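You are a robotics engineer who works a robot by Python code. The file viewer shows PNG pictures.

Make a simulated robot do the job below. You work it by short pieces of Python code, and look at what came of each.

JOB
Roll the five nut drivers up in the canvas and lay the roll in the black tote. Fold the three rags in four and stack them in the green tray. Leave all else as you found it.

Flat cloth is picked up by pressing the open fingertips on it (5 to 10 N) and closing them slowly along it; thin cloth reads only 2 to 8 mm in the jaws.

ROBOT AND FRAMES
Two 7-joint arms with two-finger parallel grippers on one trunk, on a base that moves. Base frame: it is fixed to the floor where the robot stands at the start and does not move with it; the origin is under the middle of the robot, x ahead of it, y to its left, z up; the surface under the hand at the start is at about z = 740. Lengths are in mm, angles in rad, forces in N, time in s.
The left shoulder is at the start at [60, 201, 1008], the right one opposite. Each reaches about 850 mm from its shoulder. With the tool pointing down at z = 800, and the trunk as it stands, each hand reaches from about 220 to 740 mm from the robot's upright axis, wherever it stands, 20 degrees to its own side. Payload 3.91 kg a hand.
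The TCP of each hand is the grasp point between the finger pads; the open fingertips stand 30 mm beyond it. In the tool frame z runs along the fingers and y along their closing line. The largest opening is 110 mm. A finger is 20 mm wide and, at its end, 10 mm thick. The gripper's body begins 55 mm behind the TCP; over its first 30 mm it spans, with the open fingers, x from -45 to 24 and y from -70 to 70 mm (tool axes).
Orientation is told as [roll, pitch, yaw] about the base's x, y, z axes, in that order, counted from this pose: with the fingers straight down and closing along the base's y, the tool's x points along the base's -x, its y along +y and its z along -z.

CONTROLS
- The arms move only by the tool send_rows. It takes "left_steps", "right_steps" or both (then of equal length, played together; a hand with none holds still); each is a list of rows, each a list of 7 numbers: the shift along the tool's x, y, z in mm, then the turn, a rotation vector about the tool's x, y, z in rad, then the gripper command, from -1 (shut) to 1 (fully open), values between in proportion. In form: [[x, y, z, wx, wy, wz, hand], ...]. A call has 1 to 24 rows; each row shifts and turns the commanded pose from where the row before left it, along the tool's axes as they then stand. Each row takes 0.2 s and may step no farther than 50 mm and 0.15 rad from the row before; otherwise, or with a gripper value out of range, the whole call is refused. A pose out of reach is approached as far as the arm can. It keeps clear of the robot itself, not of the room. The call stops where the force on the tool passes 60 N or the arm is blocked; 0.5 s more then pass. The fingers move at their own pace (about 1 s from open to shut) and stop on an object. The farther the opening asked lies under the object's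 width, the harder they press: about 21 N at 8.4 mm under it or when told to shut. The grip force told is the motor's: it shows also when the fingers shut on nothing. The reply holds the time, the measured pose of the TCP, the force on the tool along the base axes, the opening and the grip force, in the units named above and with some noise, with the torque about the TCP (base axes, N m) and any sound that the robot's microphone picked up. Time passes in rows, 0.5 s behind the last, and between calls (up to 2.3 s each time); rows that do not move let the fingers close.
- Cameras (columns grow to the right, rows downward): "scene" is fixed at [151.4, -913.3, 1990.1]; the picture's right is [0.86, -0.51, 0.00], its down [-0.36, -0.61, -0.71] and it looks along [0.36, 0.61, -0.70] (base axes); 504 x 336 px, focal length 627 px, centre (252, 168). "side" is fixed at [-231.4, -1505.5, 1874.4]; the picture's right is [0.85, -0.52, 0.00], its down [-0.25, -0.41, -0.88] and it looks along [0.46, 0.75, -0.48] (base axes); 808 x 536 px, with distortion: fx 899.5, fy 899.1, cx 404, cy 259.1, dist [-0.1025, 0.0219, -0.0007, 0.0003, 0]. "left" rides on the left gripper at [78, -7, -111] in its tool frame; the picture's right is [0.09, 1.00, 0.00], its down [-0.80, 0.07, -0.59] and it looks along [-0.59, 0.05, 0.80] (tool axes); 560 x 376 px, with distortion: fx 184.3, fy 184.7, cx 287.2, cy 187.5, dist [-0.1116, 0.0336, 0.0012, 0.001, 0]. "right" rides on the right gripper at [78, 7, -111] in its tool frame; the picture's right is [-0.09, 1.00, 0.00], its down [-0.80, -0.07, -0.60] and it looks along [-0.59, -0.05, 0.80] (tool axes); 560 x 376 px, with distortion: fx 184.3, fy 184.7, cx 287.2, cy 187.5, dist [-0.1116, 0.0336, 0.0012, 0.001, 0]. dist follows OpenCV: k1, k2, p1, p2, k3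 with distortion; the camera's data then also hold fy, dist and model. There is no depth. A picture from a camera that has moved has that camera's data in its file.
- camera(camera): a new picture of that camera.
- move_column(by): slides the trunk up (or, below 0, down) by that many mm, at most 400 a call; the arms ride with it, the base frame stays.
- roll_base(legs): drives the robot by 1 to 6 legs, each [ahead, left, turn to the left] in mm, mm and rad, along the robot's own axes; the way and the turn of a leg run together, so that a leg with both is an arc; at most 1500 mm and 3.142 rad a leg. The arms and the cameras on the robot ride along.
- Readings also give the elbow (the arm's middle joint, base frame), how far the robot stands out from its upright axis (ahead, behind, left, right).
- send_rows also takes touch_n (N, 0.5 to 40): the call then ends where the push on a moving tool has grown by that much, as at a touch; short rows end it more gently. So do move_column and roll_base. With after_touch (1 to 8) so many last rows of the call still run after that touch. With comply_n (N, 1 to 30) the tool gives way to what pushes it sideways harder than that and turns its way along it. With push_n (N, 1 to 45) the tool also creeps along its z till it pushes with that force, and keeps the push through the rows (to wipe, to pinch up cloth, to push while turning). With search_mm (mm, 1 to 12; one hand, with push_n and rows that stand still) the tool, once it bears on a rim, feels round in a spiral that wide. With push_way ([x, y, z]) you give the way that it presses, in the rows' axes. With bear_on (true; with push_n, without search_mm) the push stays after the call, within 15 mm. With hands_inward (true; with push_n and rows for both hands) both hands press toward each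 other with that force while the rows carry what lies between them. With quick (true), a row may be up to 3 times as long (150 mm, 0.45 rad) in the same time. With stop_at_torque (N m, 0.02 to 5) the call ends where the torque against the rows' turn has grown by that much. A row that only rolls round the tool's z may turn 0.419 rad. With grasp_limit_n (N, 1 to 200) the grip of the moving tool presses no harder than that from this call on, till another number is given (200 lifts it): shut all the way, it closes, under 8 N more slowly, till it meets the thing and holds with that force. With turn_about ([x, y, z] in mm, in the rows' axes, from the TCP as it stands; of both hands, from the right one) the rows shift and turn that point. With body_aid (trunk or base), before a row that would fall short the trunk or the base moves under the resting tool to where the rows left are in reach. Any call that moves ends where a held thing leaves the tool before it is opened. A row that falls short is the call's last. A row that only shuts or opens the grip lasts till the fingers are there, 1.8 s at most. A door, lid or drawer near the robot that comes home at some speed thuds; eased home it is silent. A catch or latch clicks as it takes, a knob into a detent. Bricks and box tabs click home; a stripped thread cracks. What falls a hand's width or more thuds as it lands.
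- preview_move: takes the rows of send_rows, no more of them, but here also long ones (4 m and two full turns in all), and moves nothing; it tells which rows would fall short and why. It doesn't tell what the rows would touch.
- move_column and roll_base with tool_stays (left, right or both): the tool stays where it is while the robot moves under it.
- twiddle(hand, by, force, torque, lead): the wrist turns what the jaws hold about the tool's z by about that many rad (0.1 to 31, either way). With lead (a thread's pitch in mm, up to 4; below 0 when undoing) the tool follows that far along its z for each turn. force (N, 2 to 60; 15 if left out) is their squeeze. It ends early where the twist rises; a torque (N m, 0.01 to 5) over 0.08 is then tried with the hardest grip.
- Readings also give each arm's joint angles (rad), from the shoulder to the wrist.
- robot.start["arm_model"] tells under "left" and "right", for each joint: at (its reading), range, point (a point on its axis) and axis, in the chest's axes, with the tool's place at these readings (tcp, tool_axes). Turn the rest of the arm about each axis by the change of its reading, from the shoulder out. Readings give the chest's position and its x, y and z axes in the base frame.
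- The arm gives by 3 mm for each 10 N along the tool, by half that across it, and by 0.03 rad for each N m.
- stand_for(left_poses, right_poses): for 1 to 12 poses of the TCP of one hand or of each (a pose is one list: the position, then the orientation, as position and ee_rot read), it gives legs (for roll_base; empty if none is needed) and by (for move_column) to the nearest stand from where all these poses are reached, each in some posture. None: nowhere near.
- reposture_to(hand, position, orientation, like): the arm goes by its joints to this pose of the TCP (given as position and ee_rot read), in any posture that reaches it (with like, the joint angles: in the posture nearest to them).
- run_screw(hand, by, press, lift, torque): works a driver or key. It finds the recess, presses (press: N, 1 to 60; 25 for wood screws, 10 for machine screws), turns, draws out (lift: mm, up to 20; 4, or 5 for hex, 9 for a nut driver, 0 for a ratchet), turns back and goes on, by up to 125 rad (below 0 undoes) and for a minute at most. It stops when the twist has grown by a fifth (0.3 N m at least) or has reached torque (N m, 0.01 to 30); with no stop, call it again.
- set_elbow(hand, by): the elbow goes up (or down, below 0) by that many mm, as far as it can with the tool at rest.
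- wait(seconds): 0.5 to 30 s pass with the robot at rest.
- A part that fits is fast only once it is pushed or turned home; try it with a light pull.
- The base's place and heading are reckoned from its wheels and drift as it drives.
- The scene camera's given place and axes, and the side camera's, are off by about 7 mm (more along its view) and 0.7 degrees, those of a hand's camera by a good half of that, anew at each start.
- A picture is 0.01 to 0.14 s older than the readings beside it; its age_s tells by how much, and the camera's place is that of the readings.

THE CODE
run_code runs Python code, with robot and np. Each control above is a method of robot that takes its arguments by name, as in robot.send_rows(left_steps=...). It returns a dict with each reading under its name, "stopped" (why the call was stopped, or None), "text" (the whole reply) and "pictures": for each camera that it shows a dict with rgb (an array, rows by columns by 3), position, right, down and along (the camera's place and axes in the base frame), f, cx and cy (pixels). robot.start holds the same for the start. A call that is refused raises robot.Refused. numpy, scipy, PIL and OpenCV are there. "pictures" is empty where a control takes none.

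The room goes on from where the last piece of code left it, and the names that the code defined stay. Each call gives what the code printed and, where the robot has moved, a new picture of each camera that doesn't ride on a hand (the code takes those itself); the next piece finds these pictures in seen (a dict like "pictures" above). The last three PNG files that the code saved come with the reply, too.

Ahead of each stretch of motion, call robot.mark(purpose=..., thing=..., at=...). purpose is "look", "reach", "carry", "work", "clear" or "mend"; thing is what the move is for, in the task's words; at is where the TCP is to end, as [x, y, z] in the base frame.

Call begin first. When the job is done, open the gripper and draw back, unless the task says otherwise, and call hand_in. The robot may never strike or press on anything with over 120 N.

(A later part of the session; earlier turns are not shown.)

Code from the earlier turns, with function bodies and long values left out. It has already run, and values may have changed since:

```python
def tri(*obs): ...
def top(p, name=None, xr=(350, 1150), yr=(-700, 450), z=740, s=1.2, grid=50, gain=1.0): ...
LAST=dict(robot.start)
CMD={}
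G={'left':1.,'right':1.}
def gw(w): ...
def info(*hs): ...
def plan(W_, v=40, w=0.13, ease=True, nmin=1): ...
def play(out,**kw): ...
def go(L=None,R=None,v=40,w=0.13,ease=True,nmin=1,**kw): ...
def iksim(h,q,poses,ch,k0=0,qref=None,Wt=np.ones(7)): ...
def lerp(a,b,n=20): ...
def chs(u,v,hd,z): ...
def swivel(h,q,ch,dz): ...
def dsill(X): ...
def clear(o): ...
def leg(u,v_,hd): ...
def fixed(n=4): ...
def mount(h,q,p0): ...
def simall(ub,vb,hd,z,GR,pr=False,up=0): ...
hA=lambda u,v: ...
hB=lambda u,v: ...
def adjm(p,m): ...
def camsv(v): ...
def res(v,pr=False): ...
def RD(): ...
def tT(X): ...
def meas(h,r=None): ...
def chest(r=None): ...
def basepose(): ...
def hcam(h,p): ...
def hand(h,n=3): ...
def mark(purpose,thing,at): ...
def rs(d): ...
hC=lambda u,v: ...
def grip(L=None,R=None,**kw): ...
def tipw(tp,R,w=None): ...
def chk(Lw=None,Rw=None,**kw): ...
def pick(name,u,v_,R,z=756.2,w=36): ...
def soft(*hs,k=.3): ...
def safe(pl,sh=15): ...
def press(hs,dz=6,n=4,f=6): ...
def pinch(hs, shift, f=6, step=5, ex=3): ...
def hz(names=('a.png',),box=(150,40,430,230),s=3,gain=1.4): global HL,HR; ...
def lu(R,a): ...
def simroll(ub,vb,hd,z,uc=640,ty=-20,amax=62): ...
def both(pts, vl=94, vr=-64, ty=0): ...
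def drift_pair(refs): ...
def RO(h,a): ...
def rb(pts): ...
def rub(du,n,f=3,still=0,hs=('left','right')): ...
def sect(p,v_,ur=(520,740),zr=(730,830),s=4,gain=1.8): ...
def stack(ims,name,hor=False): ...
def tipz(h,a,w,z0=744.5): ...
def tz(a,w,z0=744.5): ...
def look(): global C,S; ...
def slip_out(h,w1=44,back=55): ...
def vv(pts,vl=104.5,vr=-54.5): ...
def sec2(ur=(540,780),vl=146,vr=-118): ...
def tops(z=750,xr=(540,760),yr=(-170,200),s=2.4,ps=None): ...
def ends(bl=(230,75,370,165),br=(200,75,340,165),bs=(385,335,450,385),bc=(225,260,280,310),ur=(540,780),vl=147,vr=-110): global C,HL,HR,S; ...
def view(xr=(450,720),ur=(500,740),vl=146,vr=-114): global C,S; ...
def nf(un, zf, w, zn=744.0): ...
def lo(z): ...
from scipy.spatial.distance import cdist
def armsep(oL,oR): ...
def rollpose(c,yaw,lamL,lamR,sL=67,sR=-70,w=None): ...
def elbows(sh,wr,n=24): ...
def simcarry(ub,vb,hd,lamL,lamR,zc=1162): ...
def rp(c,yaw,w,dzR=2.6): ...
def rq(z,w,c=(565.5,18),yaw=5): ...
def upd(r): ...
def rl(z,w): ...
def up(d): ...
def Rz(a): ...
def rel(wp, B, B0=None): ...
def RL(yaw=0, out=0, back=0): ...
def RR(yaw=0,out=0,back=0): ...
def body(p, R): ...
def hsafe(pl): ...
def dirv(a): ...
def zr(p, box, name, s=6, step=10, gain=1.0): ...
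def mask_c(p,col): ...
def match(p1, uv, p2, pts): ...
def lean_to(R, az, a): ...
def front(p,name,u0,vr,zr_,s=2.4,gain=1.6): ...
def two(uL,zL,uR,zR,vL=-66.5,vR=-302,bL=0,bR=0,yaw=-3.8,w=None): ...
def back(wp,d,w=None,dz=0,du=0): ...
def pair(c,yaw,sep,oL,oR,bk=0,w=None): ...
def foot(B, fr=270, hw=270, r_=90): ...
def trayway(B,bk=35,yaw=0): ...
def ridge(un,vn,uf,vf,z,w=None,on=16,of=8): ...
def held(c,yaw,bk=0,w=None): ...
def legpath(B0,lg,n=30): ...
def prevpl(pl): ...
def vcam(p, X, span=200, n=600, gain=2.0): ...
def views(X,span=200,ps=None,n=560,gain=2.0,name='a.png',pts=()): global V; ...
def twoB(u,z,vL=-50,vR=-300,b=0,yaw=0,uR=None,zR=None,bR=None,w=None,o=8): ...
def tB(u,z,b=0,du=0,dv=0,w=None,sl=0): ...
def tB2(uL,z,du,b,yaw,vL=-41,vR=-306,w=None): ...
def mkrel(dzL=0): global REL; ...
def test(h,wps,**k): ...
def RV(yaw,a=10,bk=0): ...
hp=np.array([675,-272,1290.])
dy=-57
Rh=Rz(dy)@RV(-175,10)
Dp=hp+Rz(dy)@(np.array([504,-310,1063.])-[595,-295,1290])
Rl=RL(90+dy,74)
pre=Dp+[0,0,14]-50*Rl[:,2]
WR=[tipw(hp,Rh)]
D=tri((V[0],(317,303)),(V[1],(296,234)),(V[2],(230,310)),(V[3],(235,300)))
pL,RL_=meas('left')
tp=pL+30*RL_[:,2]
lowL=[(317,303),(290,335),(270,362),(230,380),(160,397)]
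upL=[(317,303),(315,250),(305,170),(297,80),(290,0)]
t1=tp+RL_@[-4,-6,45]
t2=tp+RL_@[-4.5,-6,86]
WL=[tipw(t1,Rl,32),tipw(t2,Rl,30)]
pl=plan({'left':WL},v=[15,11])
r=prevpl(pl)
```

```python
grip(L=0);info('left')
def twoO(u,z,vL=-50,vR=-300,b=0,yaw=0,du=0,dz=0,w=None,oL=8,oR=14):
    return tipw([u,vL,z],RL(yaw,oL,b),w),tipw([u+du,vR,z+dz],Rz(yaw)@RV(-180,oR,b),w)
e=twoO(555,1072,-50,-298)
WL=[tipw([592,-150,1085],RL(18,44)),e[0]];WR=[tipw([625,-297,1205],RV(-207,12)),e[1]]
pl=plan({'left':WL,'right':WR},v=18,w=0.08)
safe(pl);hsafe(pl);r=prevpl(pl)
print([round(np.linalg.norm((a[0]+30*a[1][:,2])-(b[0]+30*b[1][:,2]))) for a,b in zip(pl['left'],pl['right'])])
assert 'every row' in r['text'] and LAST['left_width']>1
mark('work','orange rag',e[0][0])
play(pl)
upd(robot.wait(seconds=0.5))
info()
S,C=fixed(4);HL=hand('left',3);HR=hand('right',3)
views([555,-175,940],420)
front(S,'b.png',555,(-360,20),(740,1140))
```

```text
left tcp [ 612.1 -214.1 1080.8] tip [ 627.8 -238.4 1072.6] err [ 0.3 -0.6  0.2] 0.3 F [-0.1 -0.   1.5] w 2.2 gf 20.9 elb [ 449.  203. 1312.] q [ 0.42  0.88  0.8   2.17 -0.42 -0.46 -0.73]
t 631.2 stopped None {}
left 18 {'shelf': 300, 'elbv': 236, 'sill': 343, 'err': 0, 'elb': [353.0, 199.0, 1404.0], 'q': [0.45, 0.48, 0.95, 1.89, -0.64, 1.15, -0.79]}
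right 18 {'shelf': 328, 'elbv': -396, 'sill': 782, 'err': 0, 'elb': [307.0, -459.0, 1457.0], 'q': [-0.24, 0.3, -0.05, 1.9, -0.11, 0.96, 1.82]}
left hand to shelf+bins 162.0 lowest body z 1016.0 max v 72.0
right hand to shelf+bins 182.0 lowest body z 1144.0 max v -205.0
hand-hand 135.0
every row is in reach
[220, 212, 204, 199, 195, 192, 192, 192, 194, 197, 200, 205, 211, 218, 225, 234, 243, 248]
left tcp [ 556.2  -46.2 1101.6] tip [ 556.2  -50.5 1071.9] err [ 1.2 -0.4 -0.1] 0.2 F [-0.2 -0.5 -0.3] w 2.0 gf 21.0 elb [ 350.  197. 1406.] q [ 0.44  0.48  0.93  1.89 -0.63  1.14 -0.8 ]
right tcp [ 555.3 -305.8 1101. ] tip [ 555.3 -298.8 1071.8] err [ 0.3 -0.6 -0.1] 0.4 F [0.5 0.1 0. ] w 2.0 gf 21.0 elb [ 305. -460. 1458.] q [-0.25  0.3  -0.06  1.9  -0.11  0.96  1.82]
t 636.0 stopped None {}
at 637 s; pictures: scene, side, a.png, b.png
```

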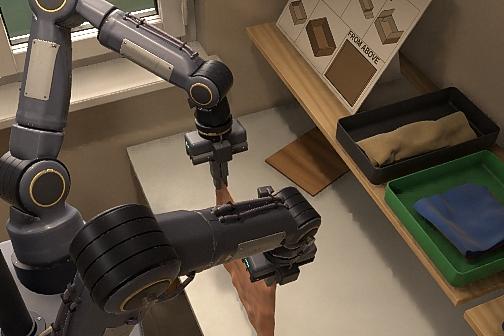

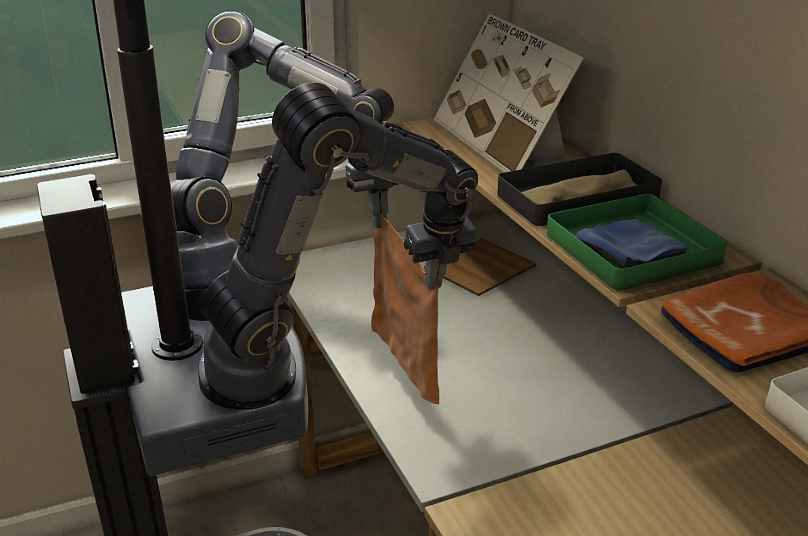

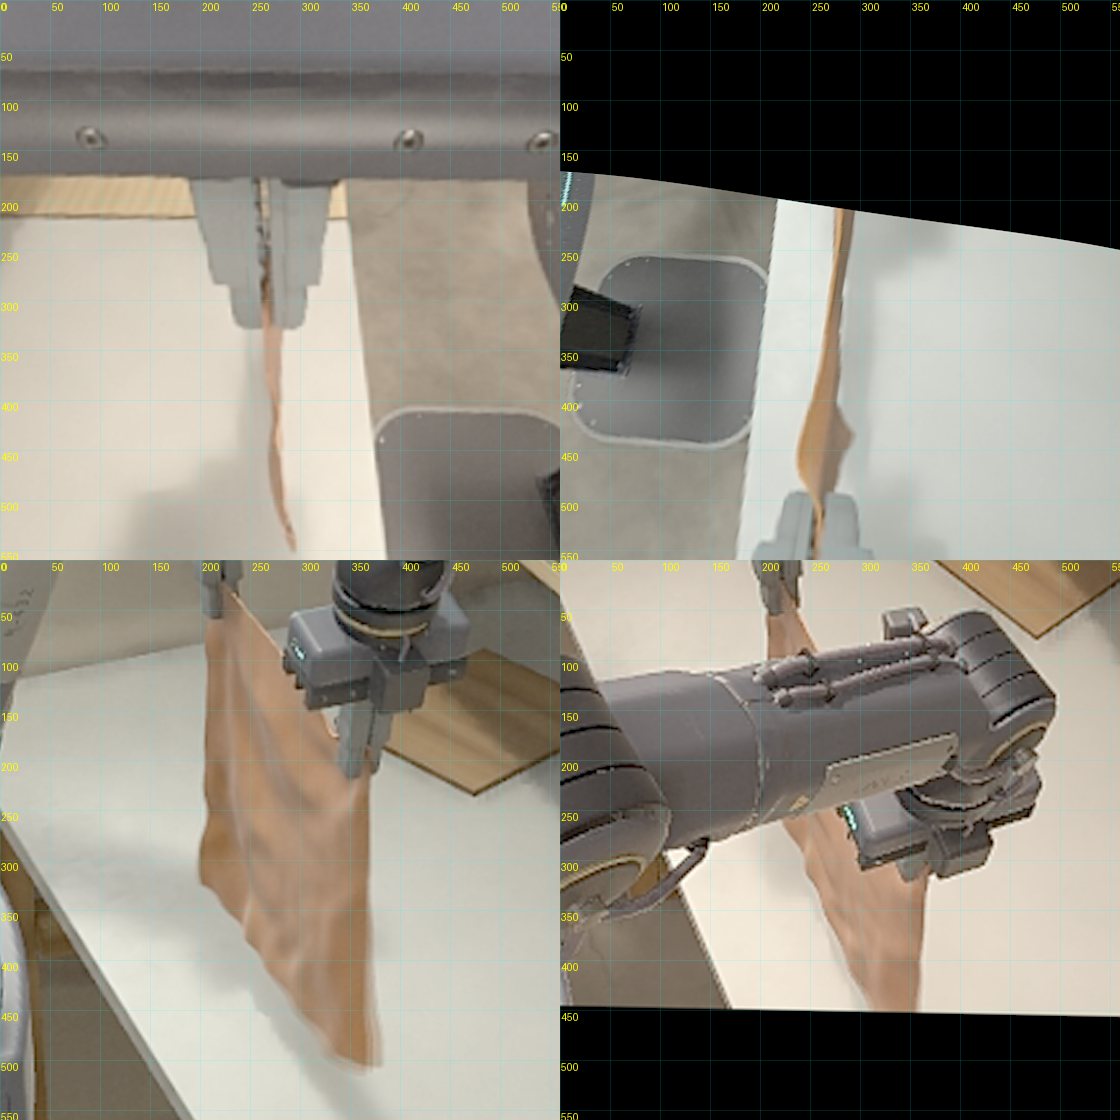

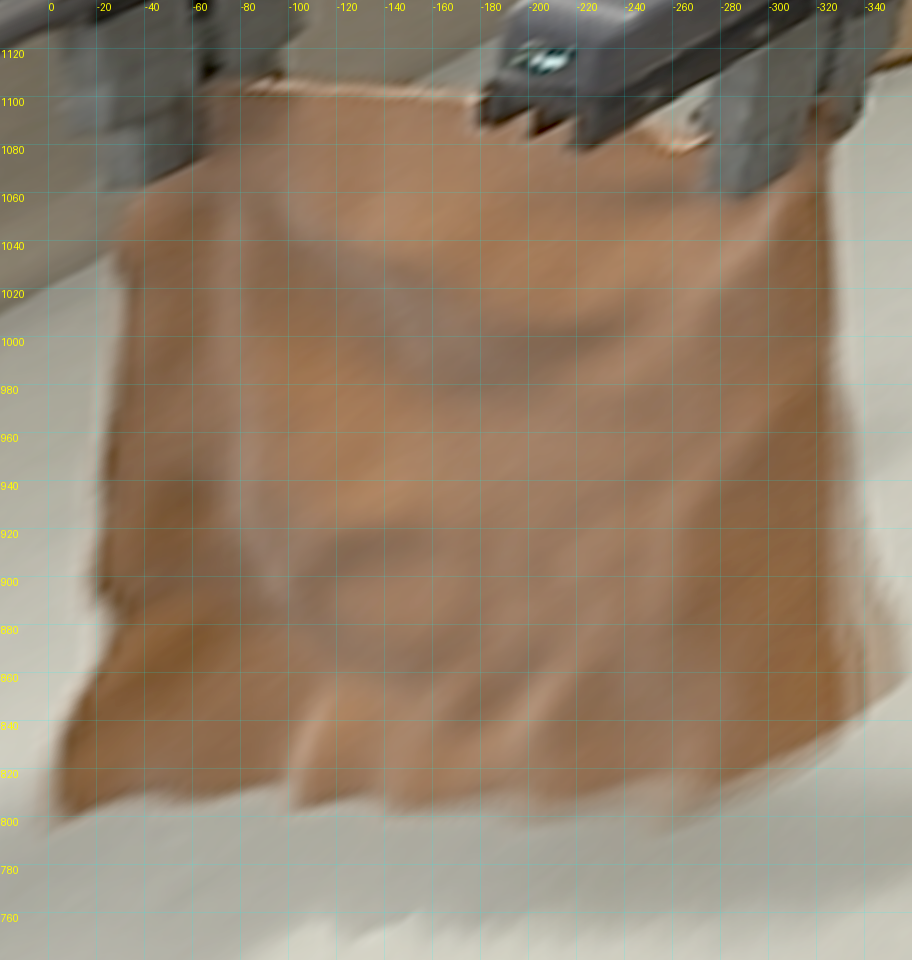

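```python
W=[twoO(575,1008,-48.5,-300,oR=18),twoO(660,944,-48.5,-300,oR=18),twoO(735,876,-48.5,-300,oR=18)]
pl=plan({'left':[a for a,b in W],'right':[b for a,b in W]},v=22)
safe(pl);hsafe(pl);r=prevpl(pl)
assert 'every row' in r['text']
mark('work','orange rag',W[-1][0][0])
play(pl)
info()
S,C=fixed(4)
HL=hand('left',3);HR=hand('right',3)
tops(742,(540,800),(-360,10),1.6)
```

```text
left 14 {'shelf': 71, 'elbv': 200, 'sill': 316, 'err': 0, 'elb': [511.0, 158.0, 1239.0], 'q': [0.28, 1.17, 0.63, 1.25, -0.95, 1.06, -0.97]}
right 14 {'shelf': 68, 'elbv': -430, 'sill': 782, 'err': 0, 'elb': [504.0, -430.0, 1301.0], 'q': [0.01, 1.06, -0.04, 1.25, 0.0, 0.84, 1.54]}
left hand to shelf+bins 40.0 lowest body z 957.0 max v 73.0
right hand to shelf+bins 42.0 lowest body z 943.0 max v -233.0
hand-hand 164.0
every row is in reach
left tcp [734.7 -45.9 904.9] tip [734.7 -50.2 875.2] err [-0.3 -1.6 -0.8] 0.3 F [-0.4 -0.7 -0.5] w 2.0 gf 20.8 elb [ 508.  156. 1244.] q [ 0.28  1.16  0.62  1.26 -0.94  1.04 -0.97]
right tcp [ 735.7 -309.9  903.9] tip [ 735.6 -300.6  875.3] err [ 0.7 -0.6 -0.6] 0.2 F [0.2 0.2 0. ] w 2.0 gf 21.2 elb [ 502. -432. 1303.] q [ 0.01  1.05 -0.04  1.26 -0.    0.83  1.54]
t 641.3 stopped None {}
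at 642 s; pictures: scene, side, b.png
```

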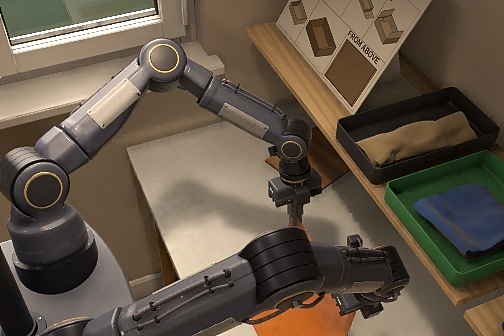

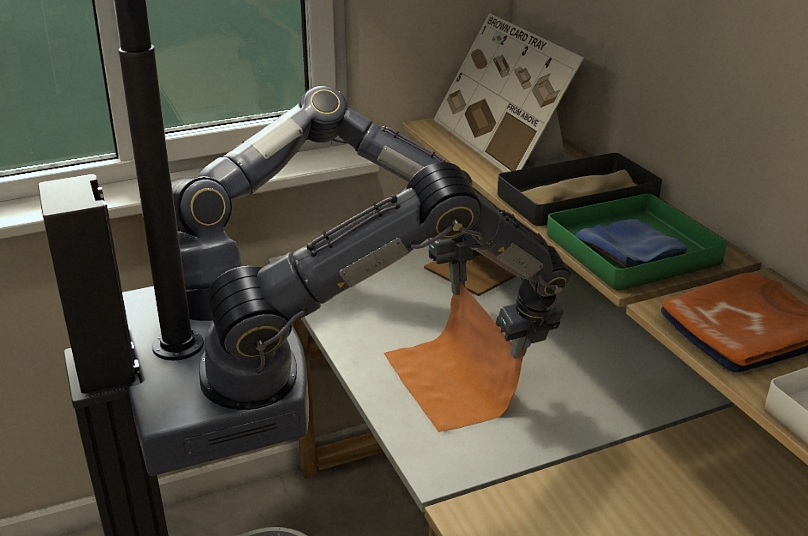

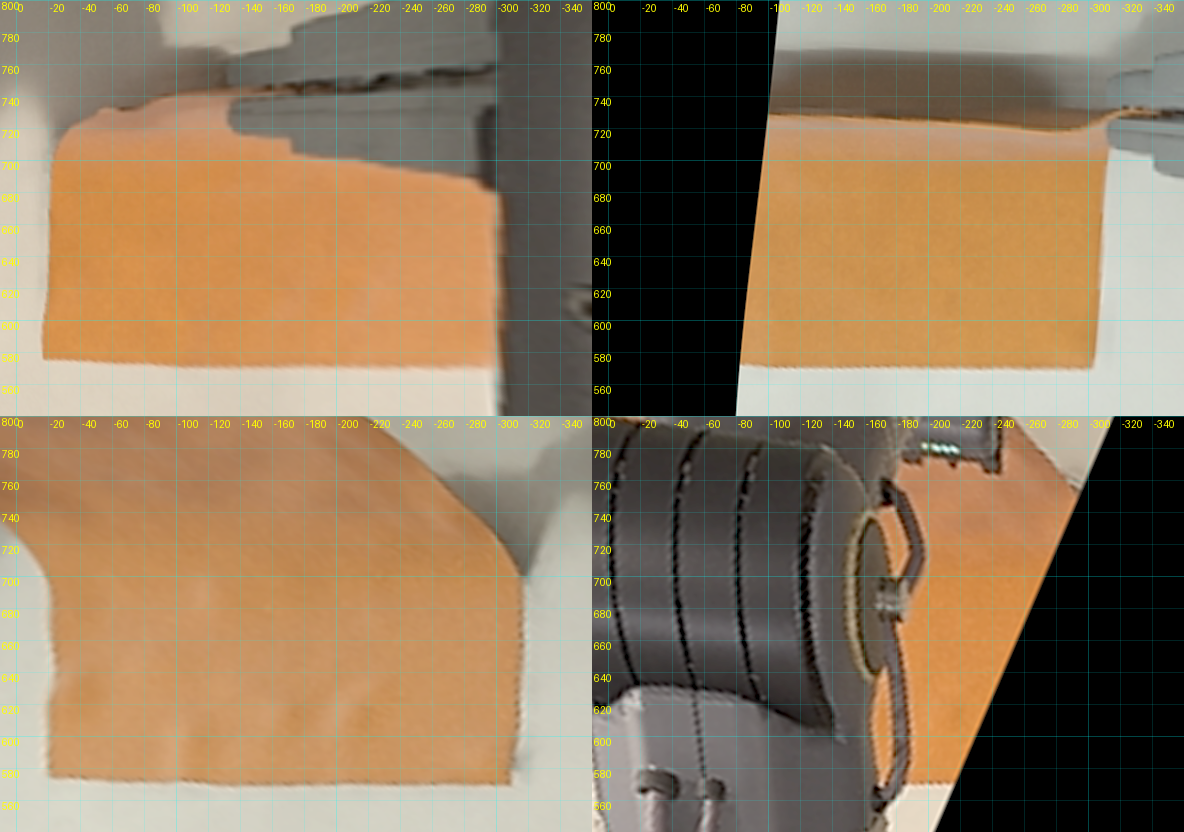

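```python
def tO(u,z,du,b,yaw,dv): return twoO(u,z,-48.5+dv,-300+dv,b=b,yaw=yaw,du=du,oR=18)
W=[tO(686,845,-3,8,-.6,6),tO(640,796,-6,16,-1.4,11),tO(619,763,-7,20,-1.6,13),tO(609,752,-8,20,-1.6,13.5)]
pl=plan({'left':[a for a,b in W],'right':[b for a,b in W]},v=[20,18,13,7])
safe(pl);hsafe(pl);r=prevpl(pl)
assert 'every row' in r['text']
mark('work','orange rag',W[-1][0][0])
play(pl)
info()
S,C=fixed(4)
HL=hand('left',3);HR=hand('right',3)
tops(745,(540,800),(-360,10),1.6)
eO=W[-1]
```

```text
left 14 {'shelf': 82, 'elbv': 187, 'sill': 281, 'err': 0, 'elb': [504.0, 187.0, 1219.0], 'q': [0.39, 1.2, 0.33, 1.95, -2.36, 0.54, 0.35]}
right 14 {'shelf': 79, 'elbv': -434, 'sill': 760, 'err': 0, 'elb': [516.0, -463.0, 1255.0], 'q': [0.16, 1.16, -0.0, 1.96, -0.09, -0.32, 1.41]}
left hand to shelf+bins 51.0 lowest body z 804.0 max v 89.0
right hand to shelf+bins 53.0 lowest body z 791.0 max v -227.0
hand-hand 175.0
every row is in reach
left tcp [599.  -32.6 780. ] tip [608.9 -37.1 752. ] err [ 0.1 -2.1  0.1] 0.4 F [ 0.9 -0.3  1.5] w 2.2 gf 20.2 elb [ 499.  195. 1212.] q [ 0.43  1.22  0.38  1.95 -2.33  0.57  0.3 ]
right tcp [ 591.8 -295.9  778.6] tip [ 601.7 -287.   751.7] err [ 0.8 -0.4 -0.2] 0.4 F [0.2 0.1 0.1] w 2.0 gf 20.9 elb [ 515. -465. 1257.] q [ 0.16  1.16  0.    1.96 -0.07 -0.32  1.4 ]
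t 645.3 stopped None {}
at 645 s; pictures: scene, side, b.png
```

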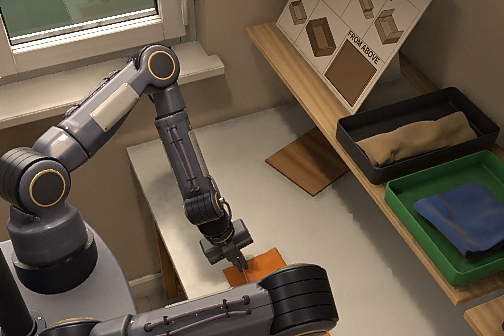

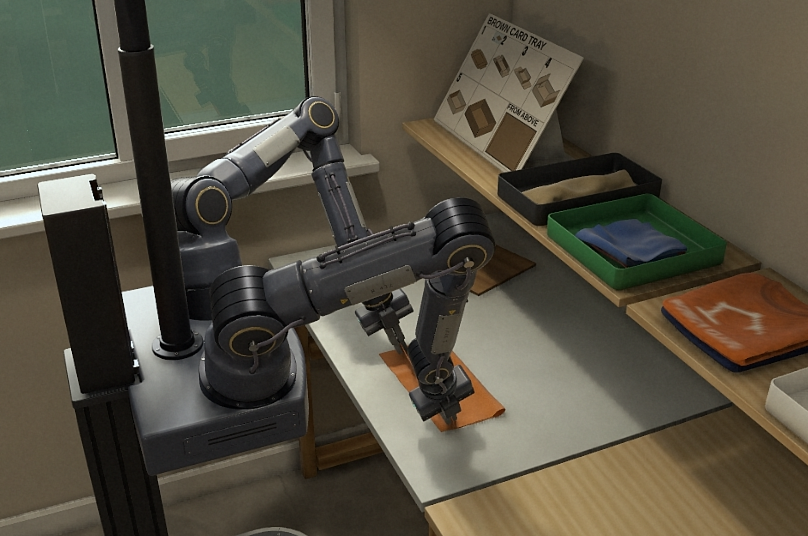

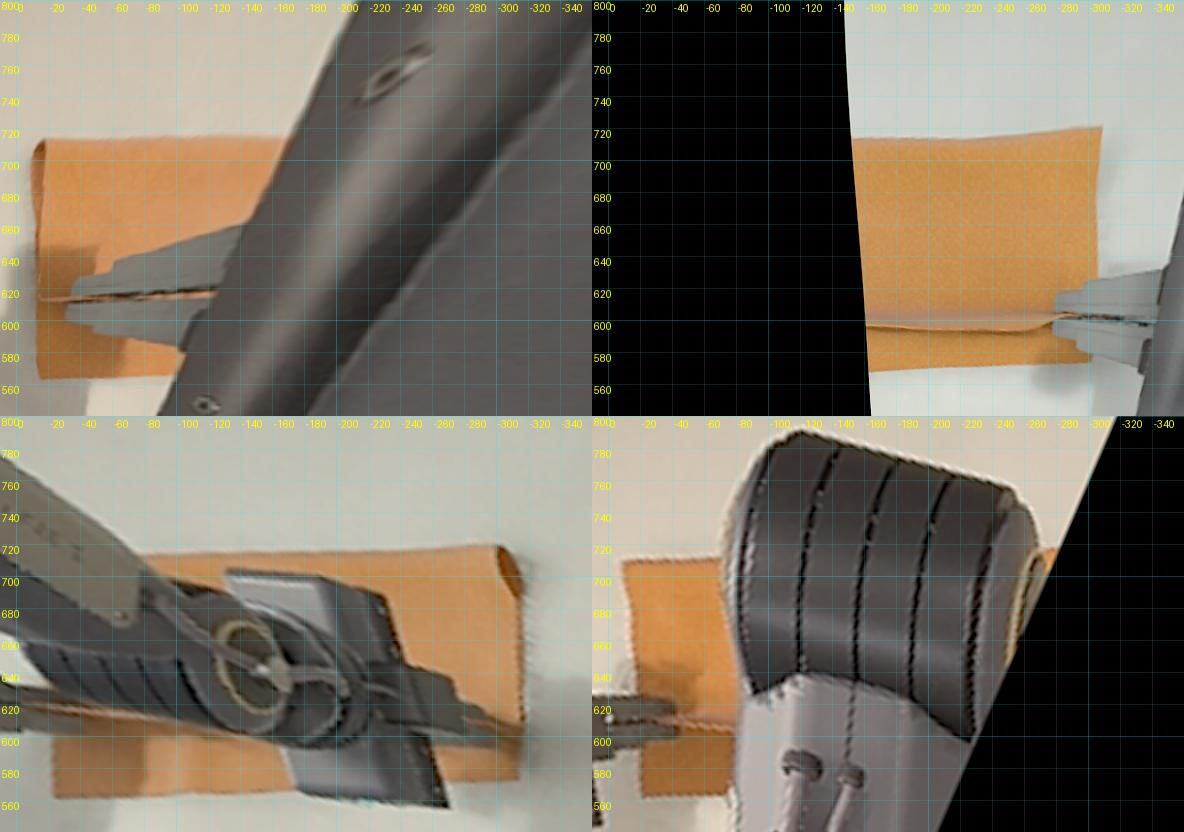

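```python
def ridgeM(un,vn,uf,vf,z,w=None,on=16,of=8):
    yaw=np.degrees(np.arctan2(vf-vn,uf-un))-90
    return tipw([uf,vf,z],RL(yaw,of),w),tipw([un,vn,z],RR(yaw,on),w)
e=eO
A1=[back(e[0],22,18,0,-5),back(e[1],22,18,0,-4)]
A2=[back(e[0],55,26,8,-4),back(e[1],55,26,8,-4)]
A3=[tipw([660,-85,835],RL(-45,8,4),36),tipw([578,-245,835],lean_to(RR(-132,0),-140,20),36)]
A4=ridgeM(585,-159,700,-158,810,36)
W=[A1,A2,A3,A4]
G0=dict(G);G['left']=G['right']=gw(16)
pl=plan({'left':[a for a,b in W],'right':[b for a,b in W]},v=[14,22,36,30])
safe(pl);hsafe(pl);r=prevpl(pl)
oo={h:iksim(h,LAST[h+'_joint angles'],[(a,b) for a,b,_ in pl[h]],chest()) for h in pl};print('armsep',armsep(oo['left'],oo['right']))
G.update(G0)
```

```text
left 18 {'shelf': 63, 'elbv': 203, 'sill': 269, 'err': 0, 'elb': [547.0, 52.0, 1180.0], 'q': [0.02, 1.46, 0.61, 1.04, -1.03, 1.21, -2.33]}
right 18 {'shelf': 274, 'elbv': -181, 'sill': 565, 'err': 0, 'elb': [421.0, -181.0, 1331.0], 'q': [-0.86, 1.25, -0.44, 1.85, -0.31, 0.08, 0.95]}
left hand to shelf+bins 50.0 lowest body z 808.0 max v 99.0
right hand to shelf+bins 225.0 lowest body z 795.0 max v -89.0
hand-hand 56.0
every row is in reach
armsep 173.84104708791756
at 645 s; pictures: scene, side
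```

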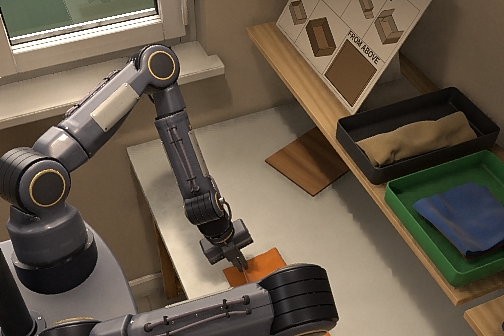

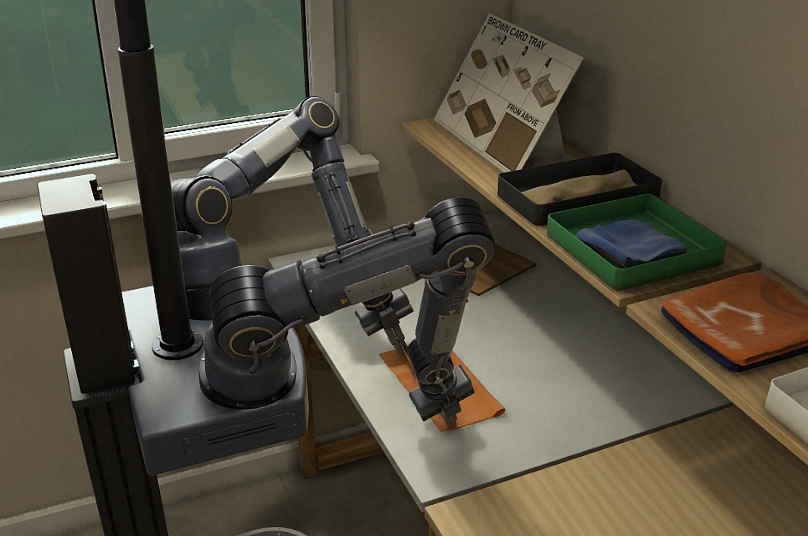

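```python
mark('clear','orange rag',A2[0][0])
grip(L=16,R=16)
pl=plan({'left':[a for a,b in W],'right':[b for a,b in W]},v=[14,22,36,30])
mark('reach','orange rag',A4[0][0])
play(pl)
info()
S,C=fixed(4)
HL=hand('left',3);HR=hand('right',3)
tops(745,(540,800),(-350,20),1.6)
views([650,-160,750],420)
```

```text
left tcp [ 704.1 -159.6  839.6] tip [ 699.8 -159.6  809.9] err [-0.1 -1.6 -0.1] 0.4 F [-0.3 -0.5 -0.8] w 36.3 gf 0.1 elb [ 546.   51. 1181.] q [ 0.02  1.45  0.61  1.04 -1.03  1.21 -2.33]
right tcp [ 577.2 -159.   838.4] tip [ 585.4 -159.1  809.6] err [ 0.5  0.  -0.4] 0.3 F [ 0.1  0.1 -0.2] w 35.0 gf 0.1 elb [ 417. -180. 1331.] q [-0.86  1.24 -0.45  1.86 -0.31  0.08  0.96]
t 650.3 stopped None {}
at 650 s; pictures: scene, side, b.png, a.png
```

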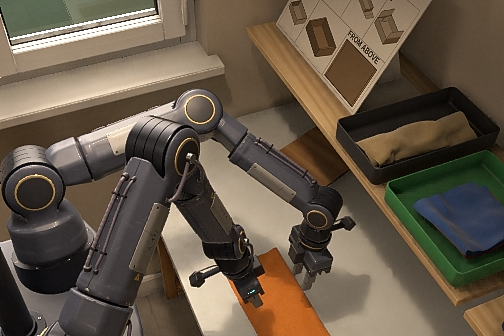

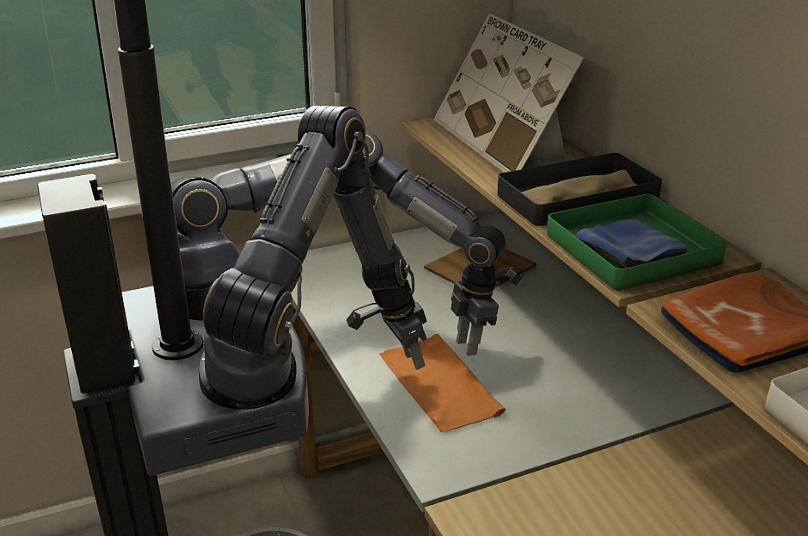

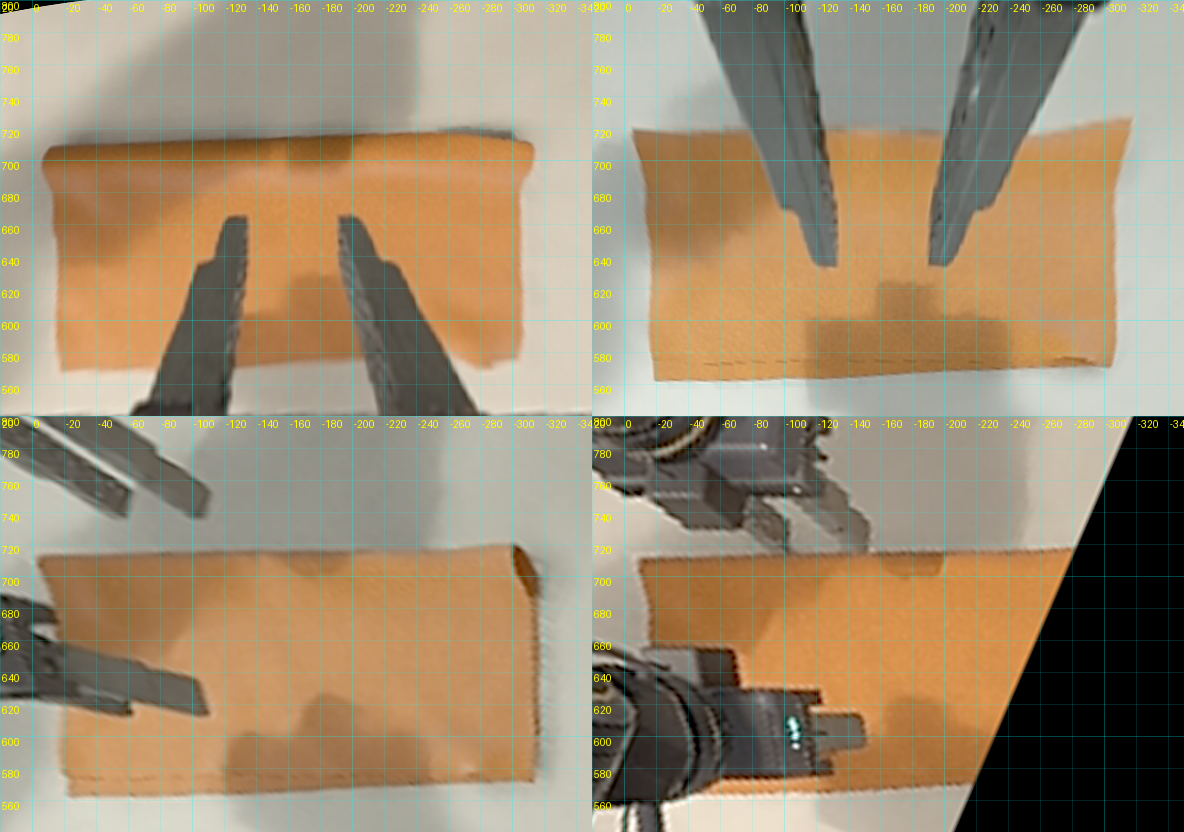

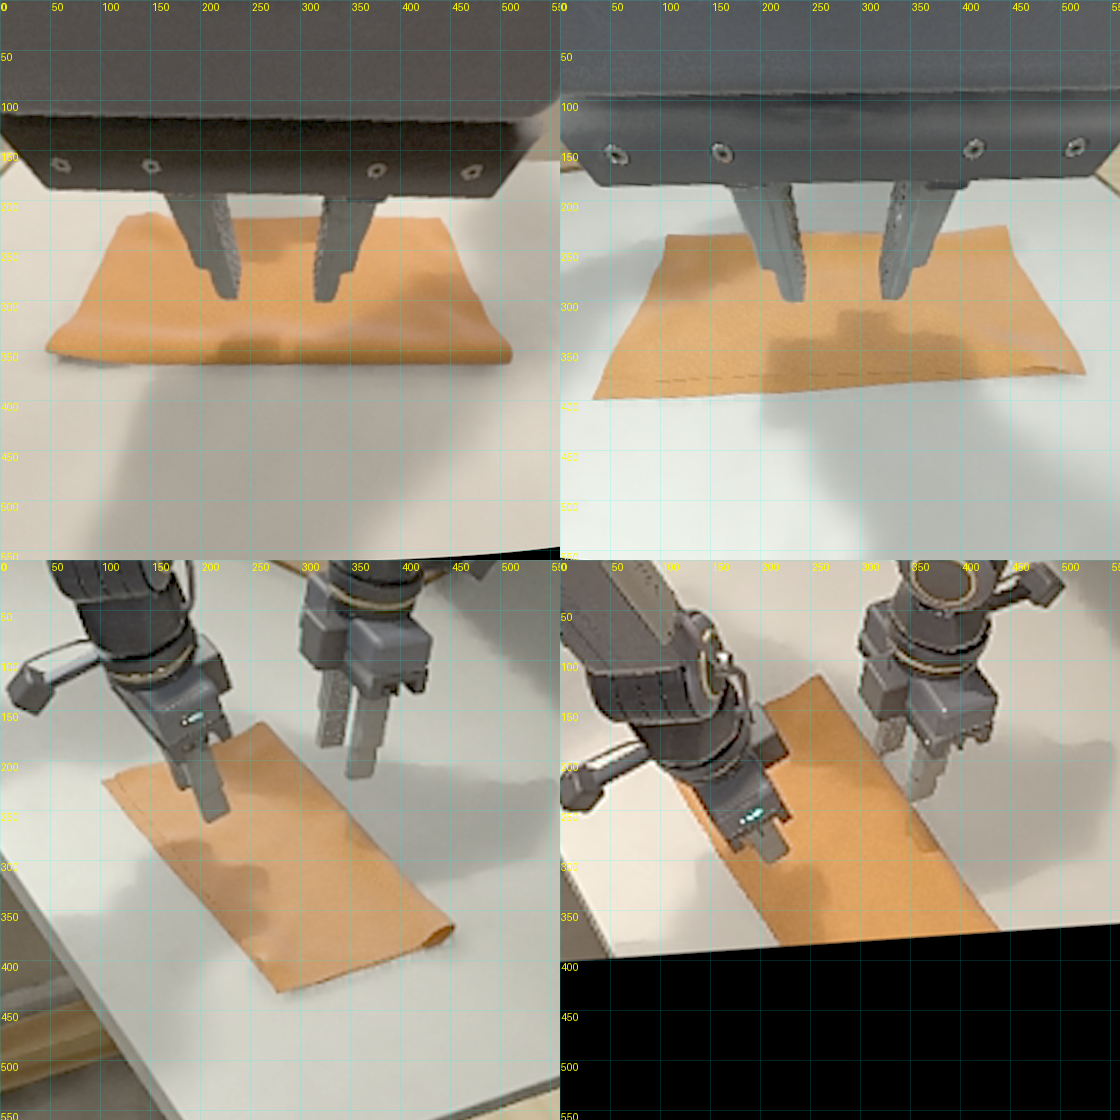

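```python
_,b=ridgeM(593,-161,694,-158,772,44)
a,_=ridgeM(593,-161,694,-158,749,36)
pl=plan({'left':[a],'right':[b]},v=16)
safe(pl);hsafe(pl);r=prevpl(pl)
assert 'every row' in r['text']
mark('reach','orange rag',a[0])
play(pl)
mark('work','orange rag',a[0]-[0,0,6])
press(['left']);info('left')
pinch(['left'],{});info('left')
a2,_=ridgeM(593,-161,694,-158,770)
go([a2],None,v=9)
info()
S,C=fixed(4)
HL=hand('left',3);HR=hand('right',5)
views([620,-160,750],260)
top(HR,'b.png',(550,670),(-320,0),742,3.6,10,1.5)
```

```text
left 5 {'shelf': 64, 'elbv': 52, 'sill': 363, 'err': 0, 'elb': [549.0, 44.0, 1141.0], 'q': [0.04, 1.57, 0.57, 0.98, -1.07, 1.13, -2.32]}
right 5 {'shelf': 271, 'elbv': -171, 'sill': 565, 'err': 0, 'elb': [439.0, -171.0, 1297.0], 'q': [-0.81, 1.35, -0.44, 1.79, -0.32, 0.02, 0.95]}
left hand to shelf+bins 53.0 lowest body z 830.0 max v -87.0
right hand to shelf+bins 257.0 lowest body z 847.0 max v -89.0
hand-hand 55.0
every row is in reach
left tcp [ 697.8 -160.2  772.8] tip [ 693.8 -160.4  743.1] err [0. 0. 0.] 0.3 F [ 0.2 -1.1  6.2] w 35.6 gf 0.1 elb [ 548.   43. 1138.] q [ 0.04  1.58  0.58  0.99 -1.09  1.12 -2.3 ]
t 653.2 stopped None {}
left tcp [ 698.1 -159.4  772.8] tip [ 693.8 -159.6  743.1] err [0. 0. 0.] 0.2 F [-1.4  0.2  6.1] w 2.2 gf 13.6 elb [ 547.   42. 1137.] q [ 0.04  1.58  0.58  0.98 -1.08  1.13 -2.32]
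t 656.6 stopped None {}
left tcp [ 696.6 -158.2  796.9] tip [ 692.3 -158.4  767.2] err [-1.5 -0.3 -2.8] 0.3 F [-0.6 -0.5 -1.1] w 2.2 gf 13.2 elb [ 547.   49. 1155.] q [ 0.04  1.52  0.59  1.03 -1.06  1.15 -2.3 ]
right tcp [ 585.3 -161.5  800.5] tip [ 593.5 -161.4  771.7] err [ 0.5 -0.3 -0.3] 0.3 F [ 0.1  0.2 -0.1] w 42.9 gf 0.1 elb [ 436. -171. 1297.] q [-0.82  1.35 -0.44  1.79 -0.31  0.02  0.94]
t 657.8 stopped None {}
at 658 s; pictures: scene, side, a.png, b.png
```

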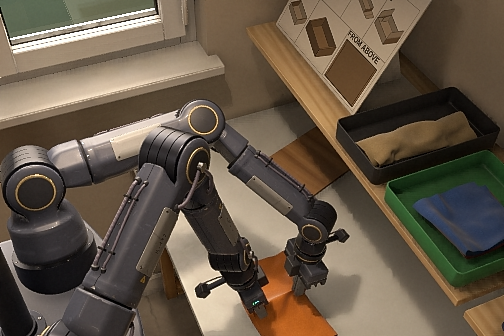

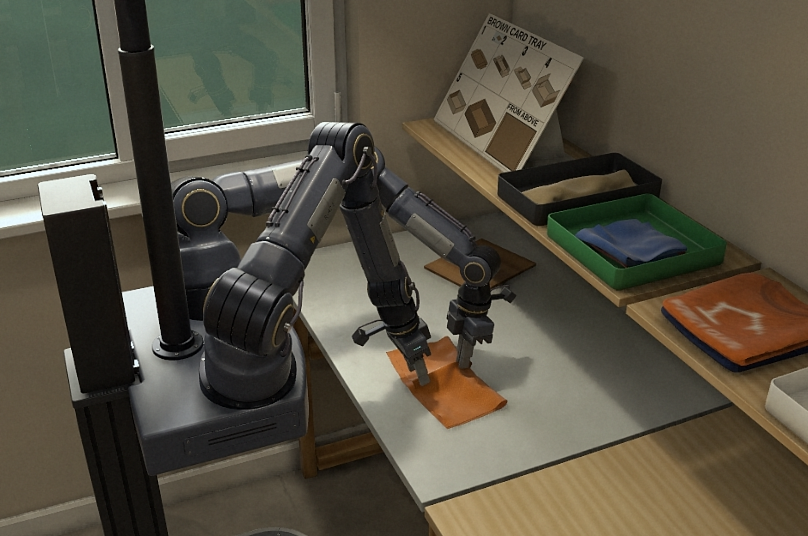

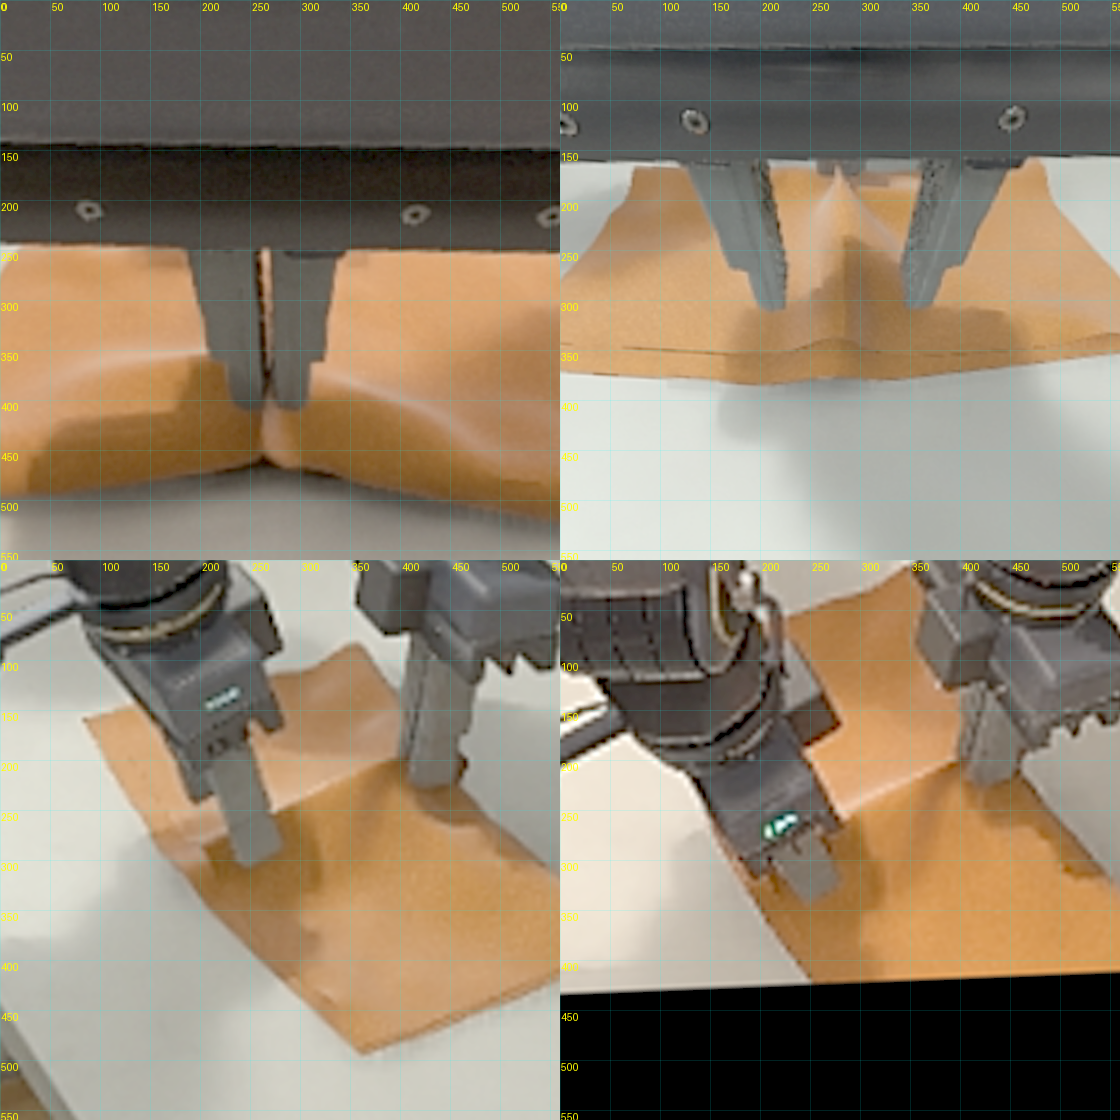

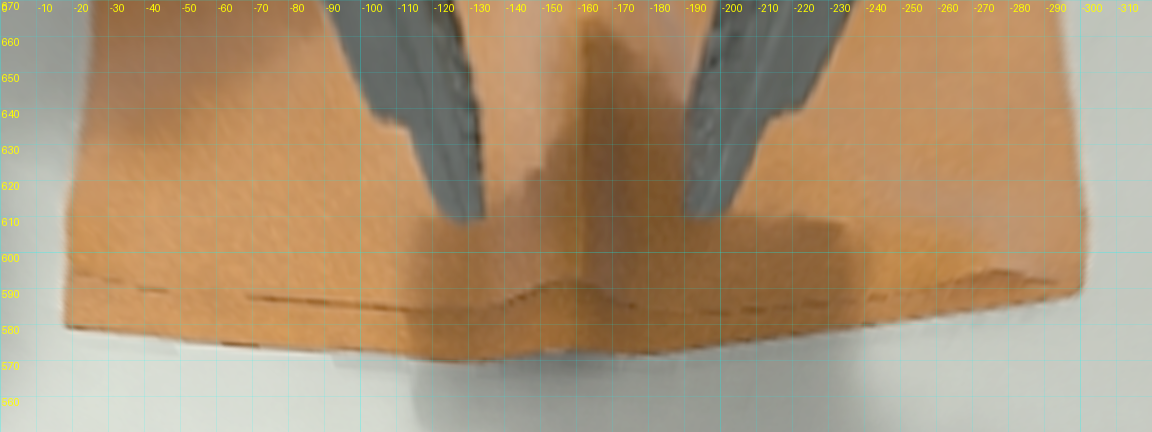

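```python
_,b=ridgeM(601,-159,694,-158,749,50)
pl=plan({'right':[b]},v=8)
safe(pl)
print(min(cdist(body(*x[:2]),body(*CMD['left'])).min() for x in pl['right']))
mark('reach','orange rag',b[0])
play(pl)
mark('work','orange rag',b[0]-[0,0,6])
press(['right'],f=5);info('right')
pinch(['right'],{},f=5,step=6);info('right')
_,b2=ridgeM(601,-159,694,-158,763)
go(None,[b2],v=9)
info()
S,C=fixed(4)
HL=hand('left',3);HR=hand('right',3)
tops(745,(540,800),(-350,20),1.6)
views([640,-160,760],200)
```

```text
right 5 {'shelf': 267, 'elbv': -166, 'sill': 563, 'err': 0, 'elb': [447.0, -166.0, 1274.0], 'q': [-0.79, 1.42, -0.44, 1.72, -0.3, 0.02, 0.95]}
42.794200587437345
right tcp [ 595.5 -159.4  773.3] tip [ 603.9 -159.4  744.5] err [0. 0. 0.] 0.2 F [-0.1  0.3  5.2] w 49.9 gf 0.1 elb [ 446. -165. 1270.] q [-0.79  1.44 -0.45  1.71 -0.29  0.01  0.95]
t 661.1 stopped None {}
right tcp [ 595.6 -159.5  773.3] tip [ 603.9 -159.5  744.5] err [0. 0. 0.] 0.2 F [ 0.1 -0.2  4.7] w 3.7 gf 21.4 elb [ 446. -165. 1270.] q [-0.78  1.44 -0.44  1.71 -0.29  0.02  0.95]
t 665.7 stopped None {}
left tcp [ 696.7 -158.2  796.7] tip [ 692.4 -158.4  767. ] err [-1.4 -0.3 -3. ] 0.3 F [-0.7 -0.7 -0.8] w 2.2 gf 13.4 elb [ 547.   49. 1155.] q [ 0.04  1.53  0.59  1.03 -1.06  1.15 -2.3 ]
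right tcp [ 592.2 -159.2  789.7] tip [ 600.5 -159.3  760.9] err [-0.5 -0.1 -2.1] 0.3 F [0.  0.4 0. ] w 3.7 gf 20.7 elb [ 440. -169. 1286.] q [-0.8   1.39 -0.44  1.75 -0.29  0.03  0.94]
t 666.8 stopped None {}
at 667 s; pictures: scene, side, b.png, a.png
```

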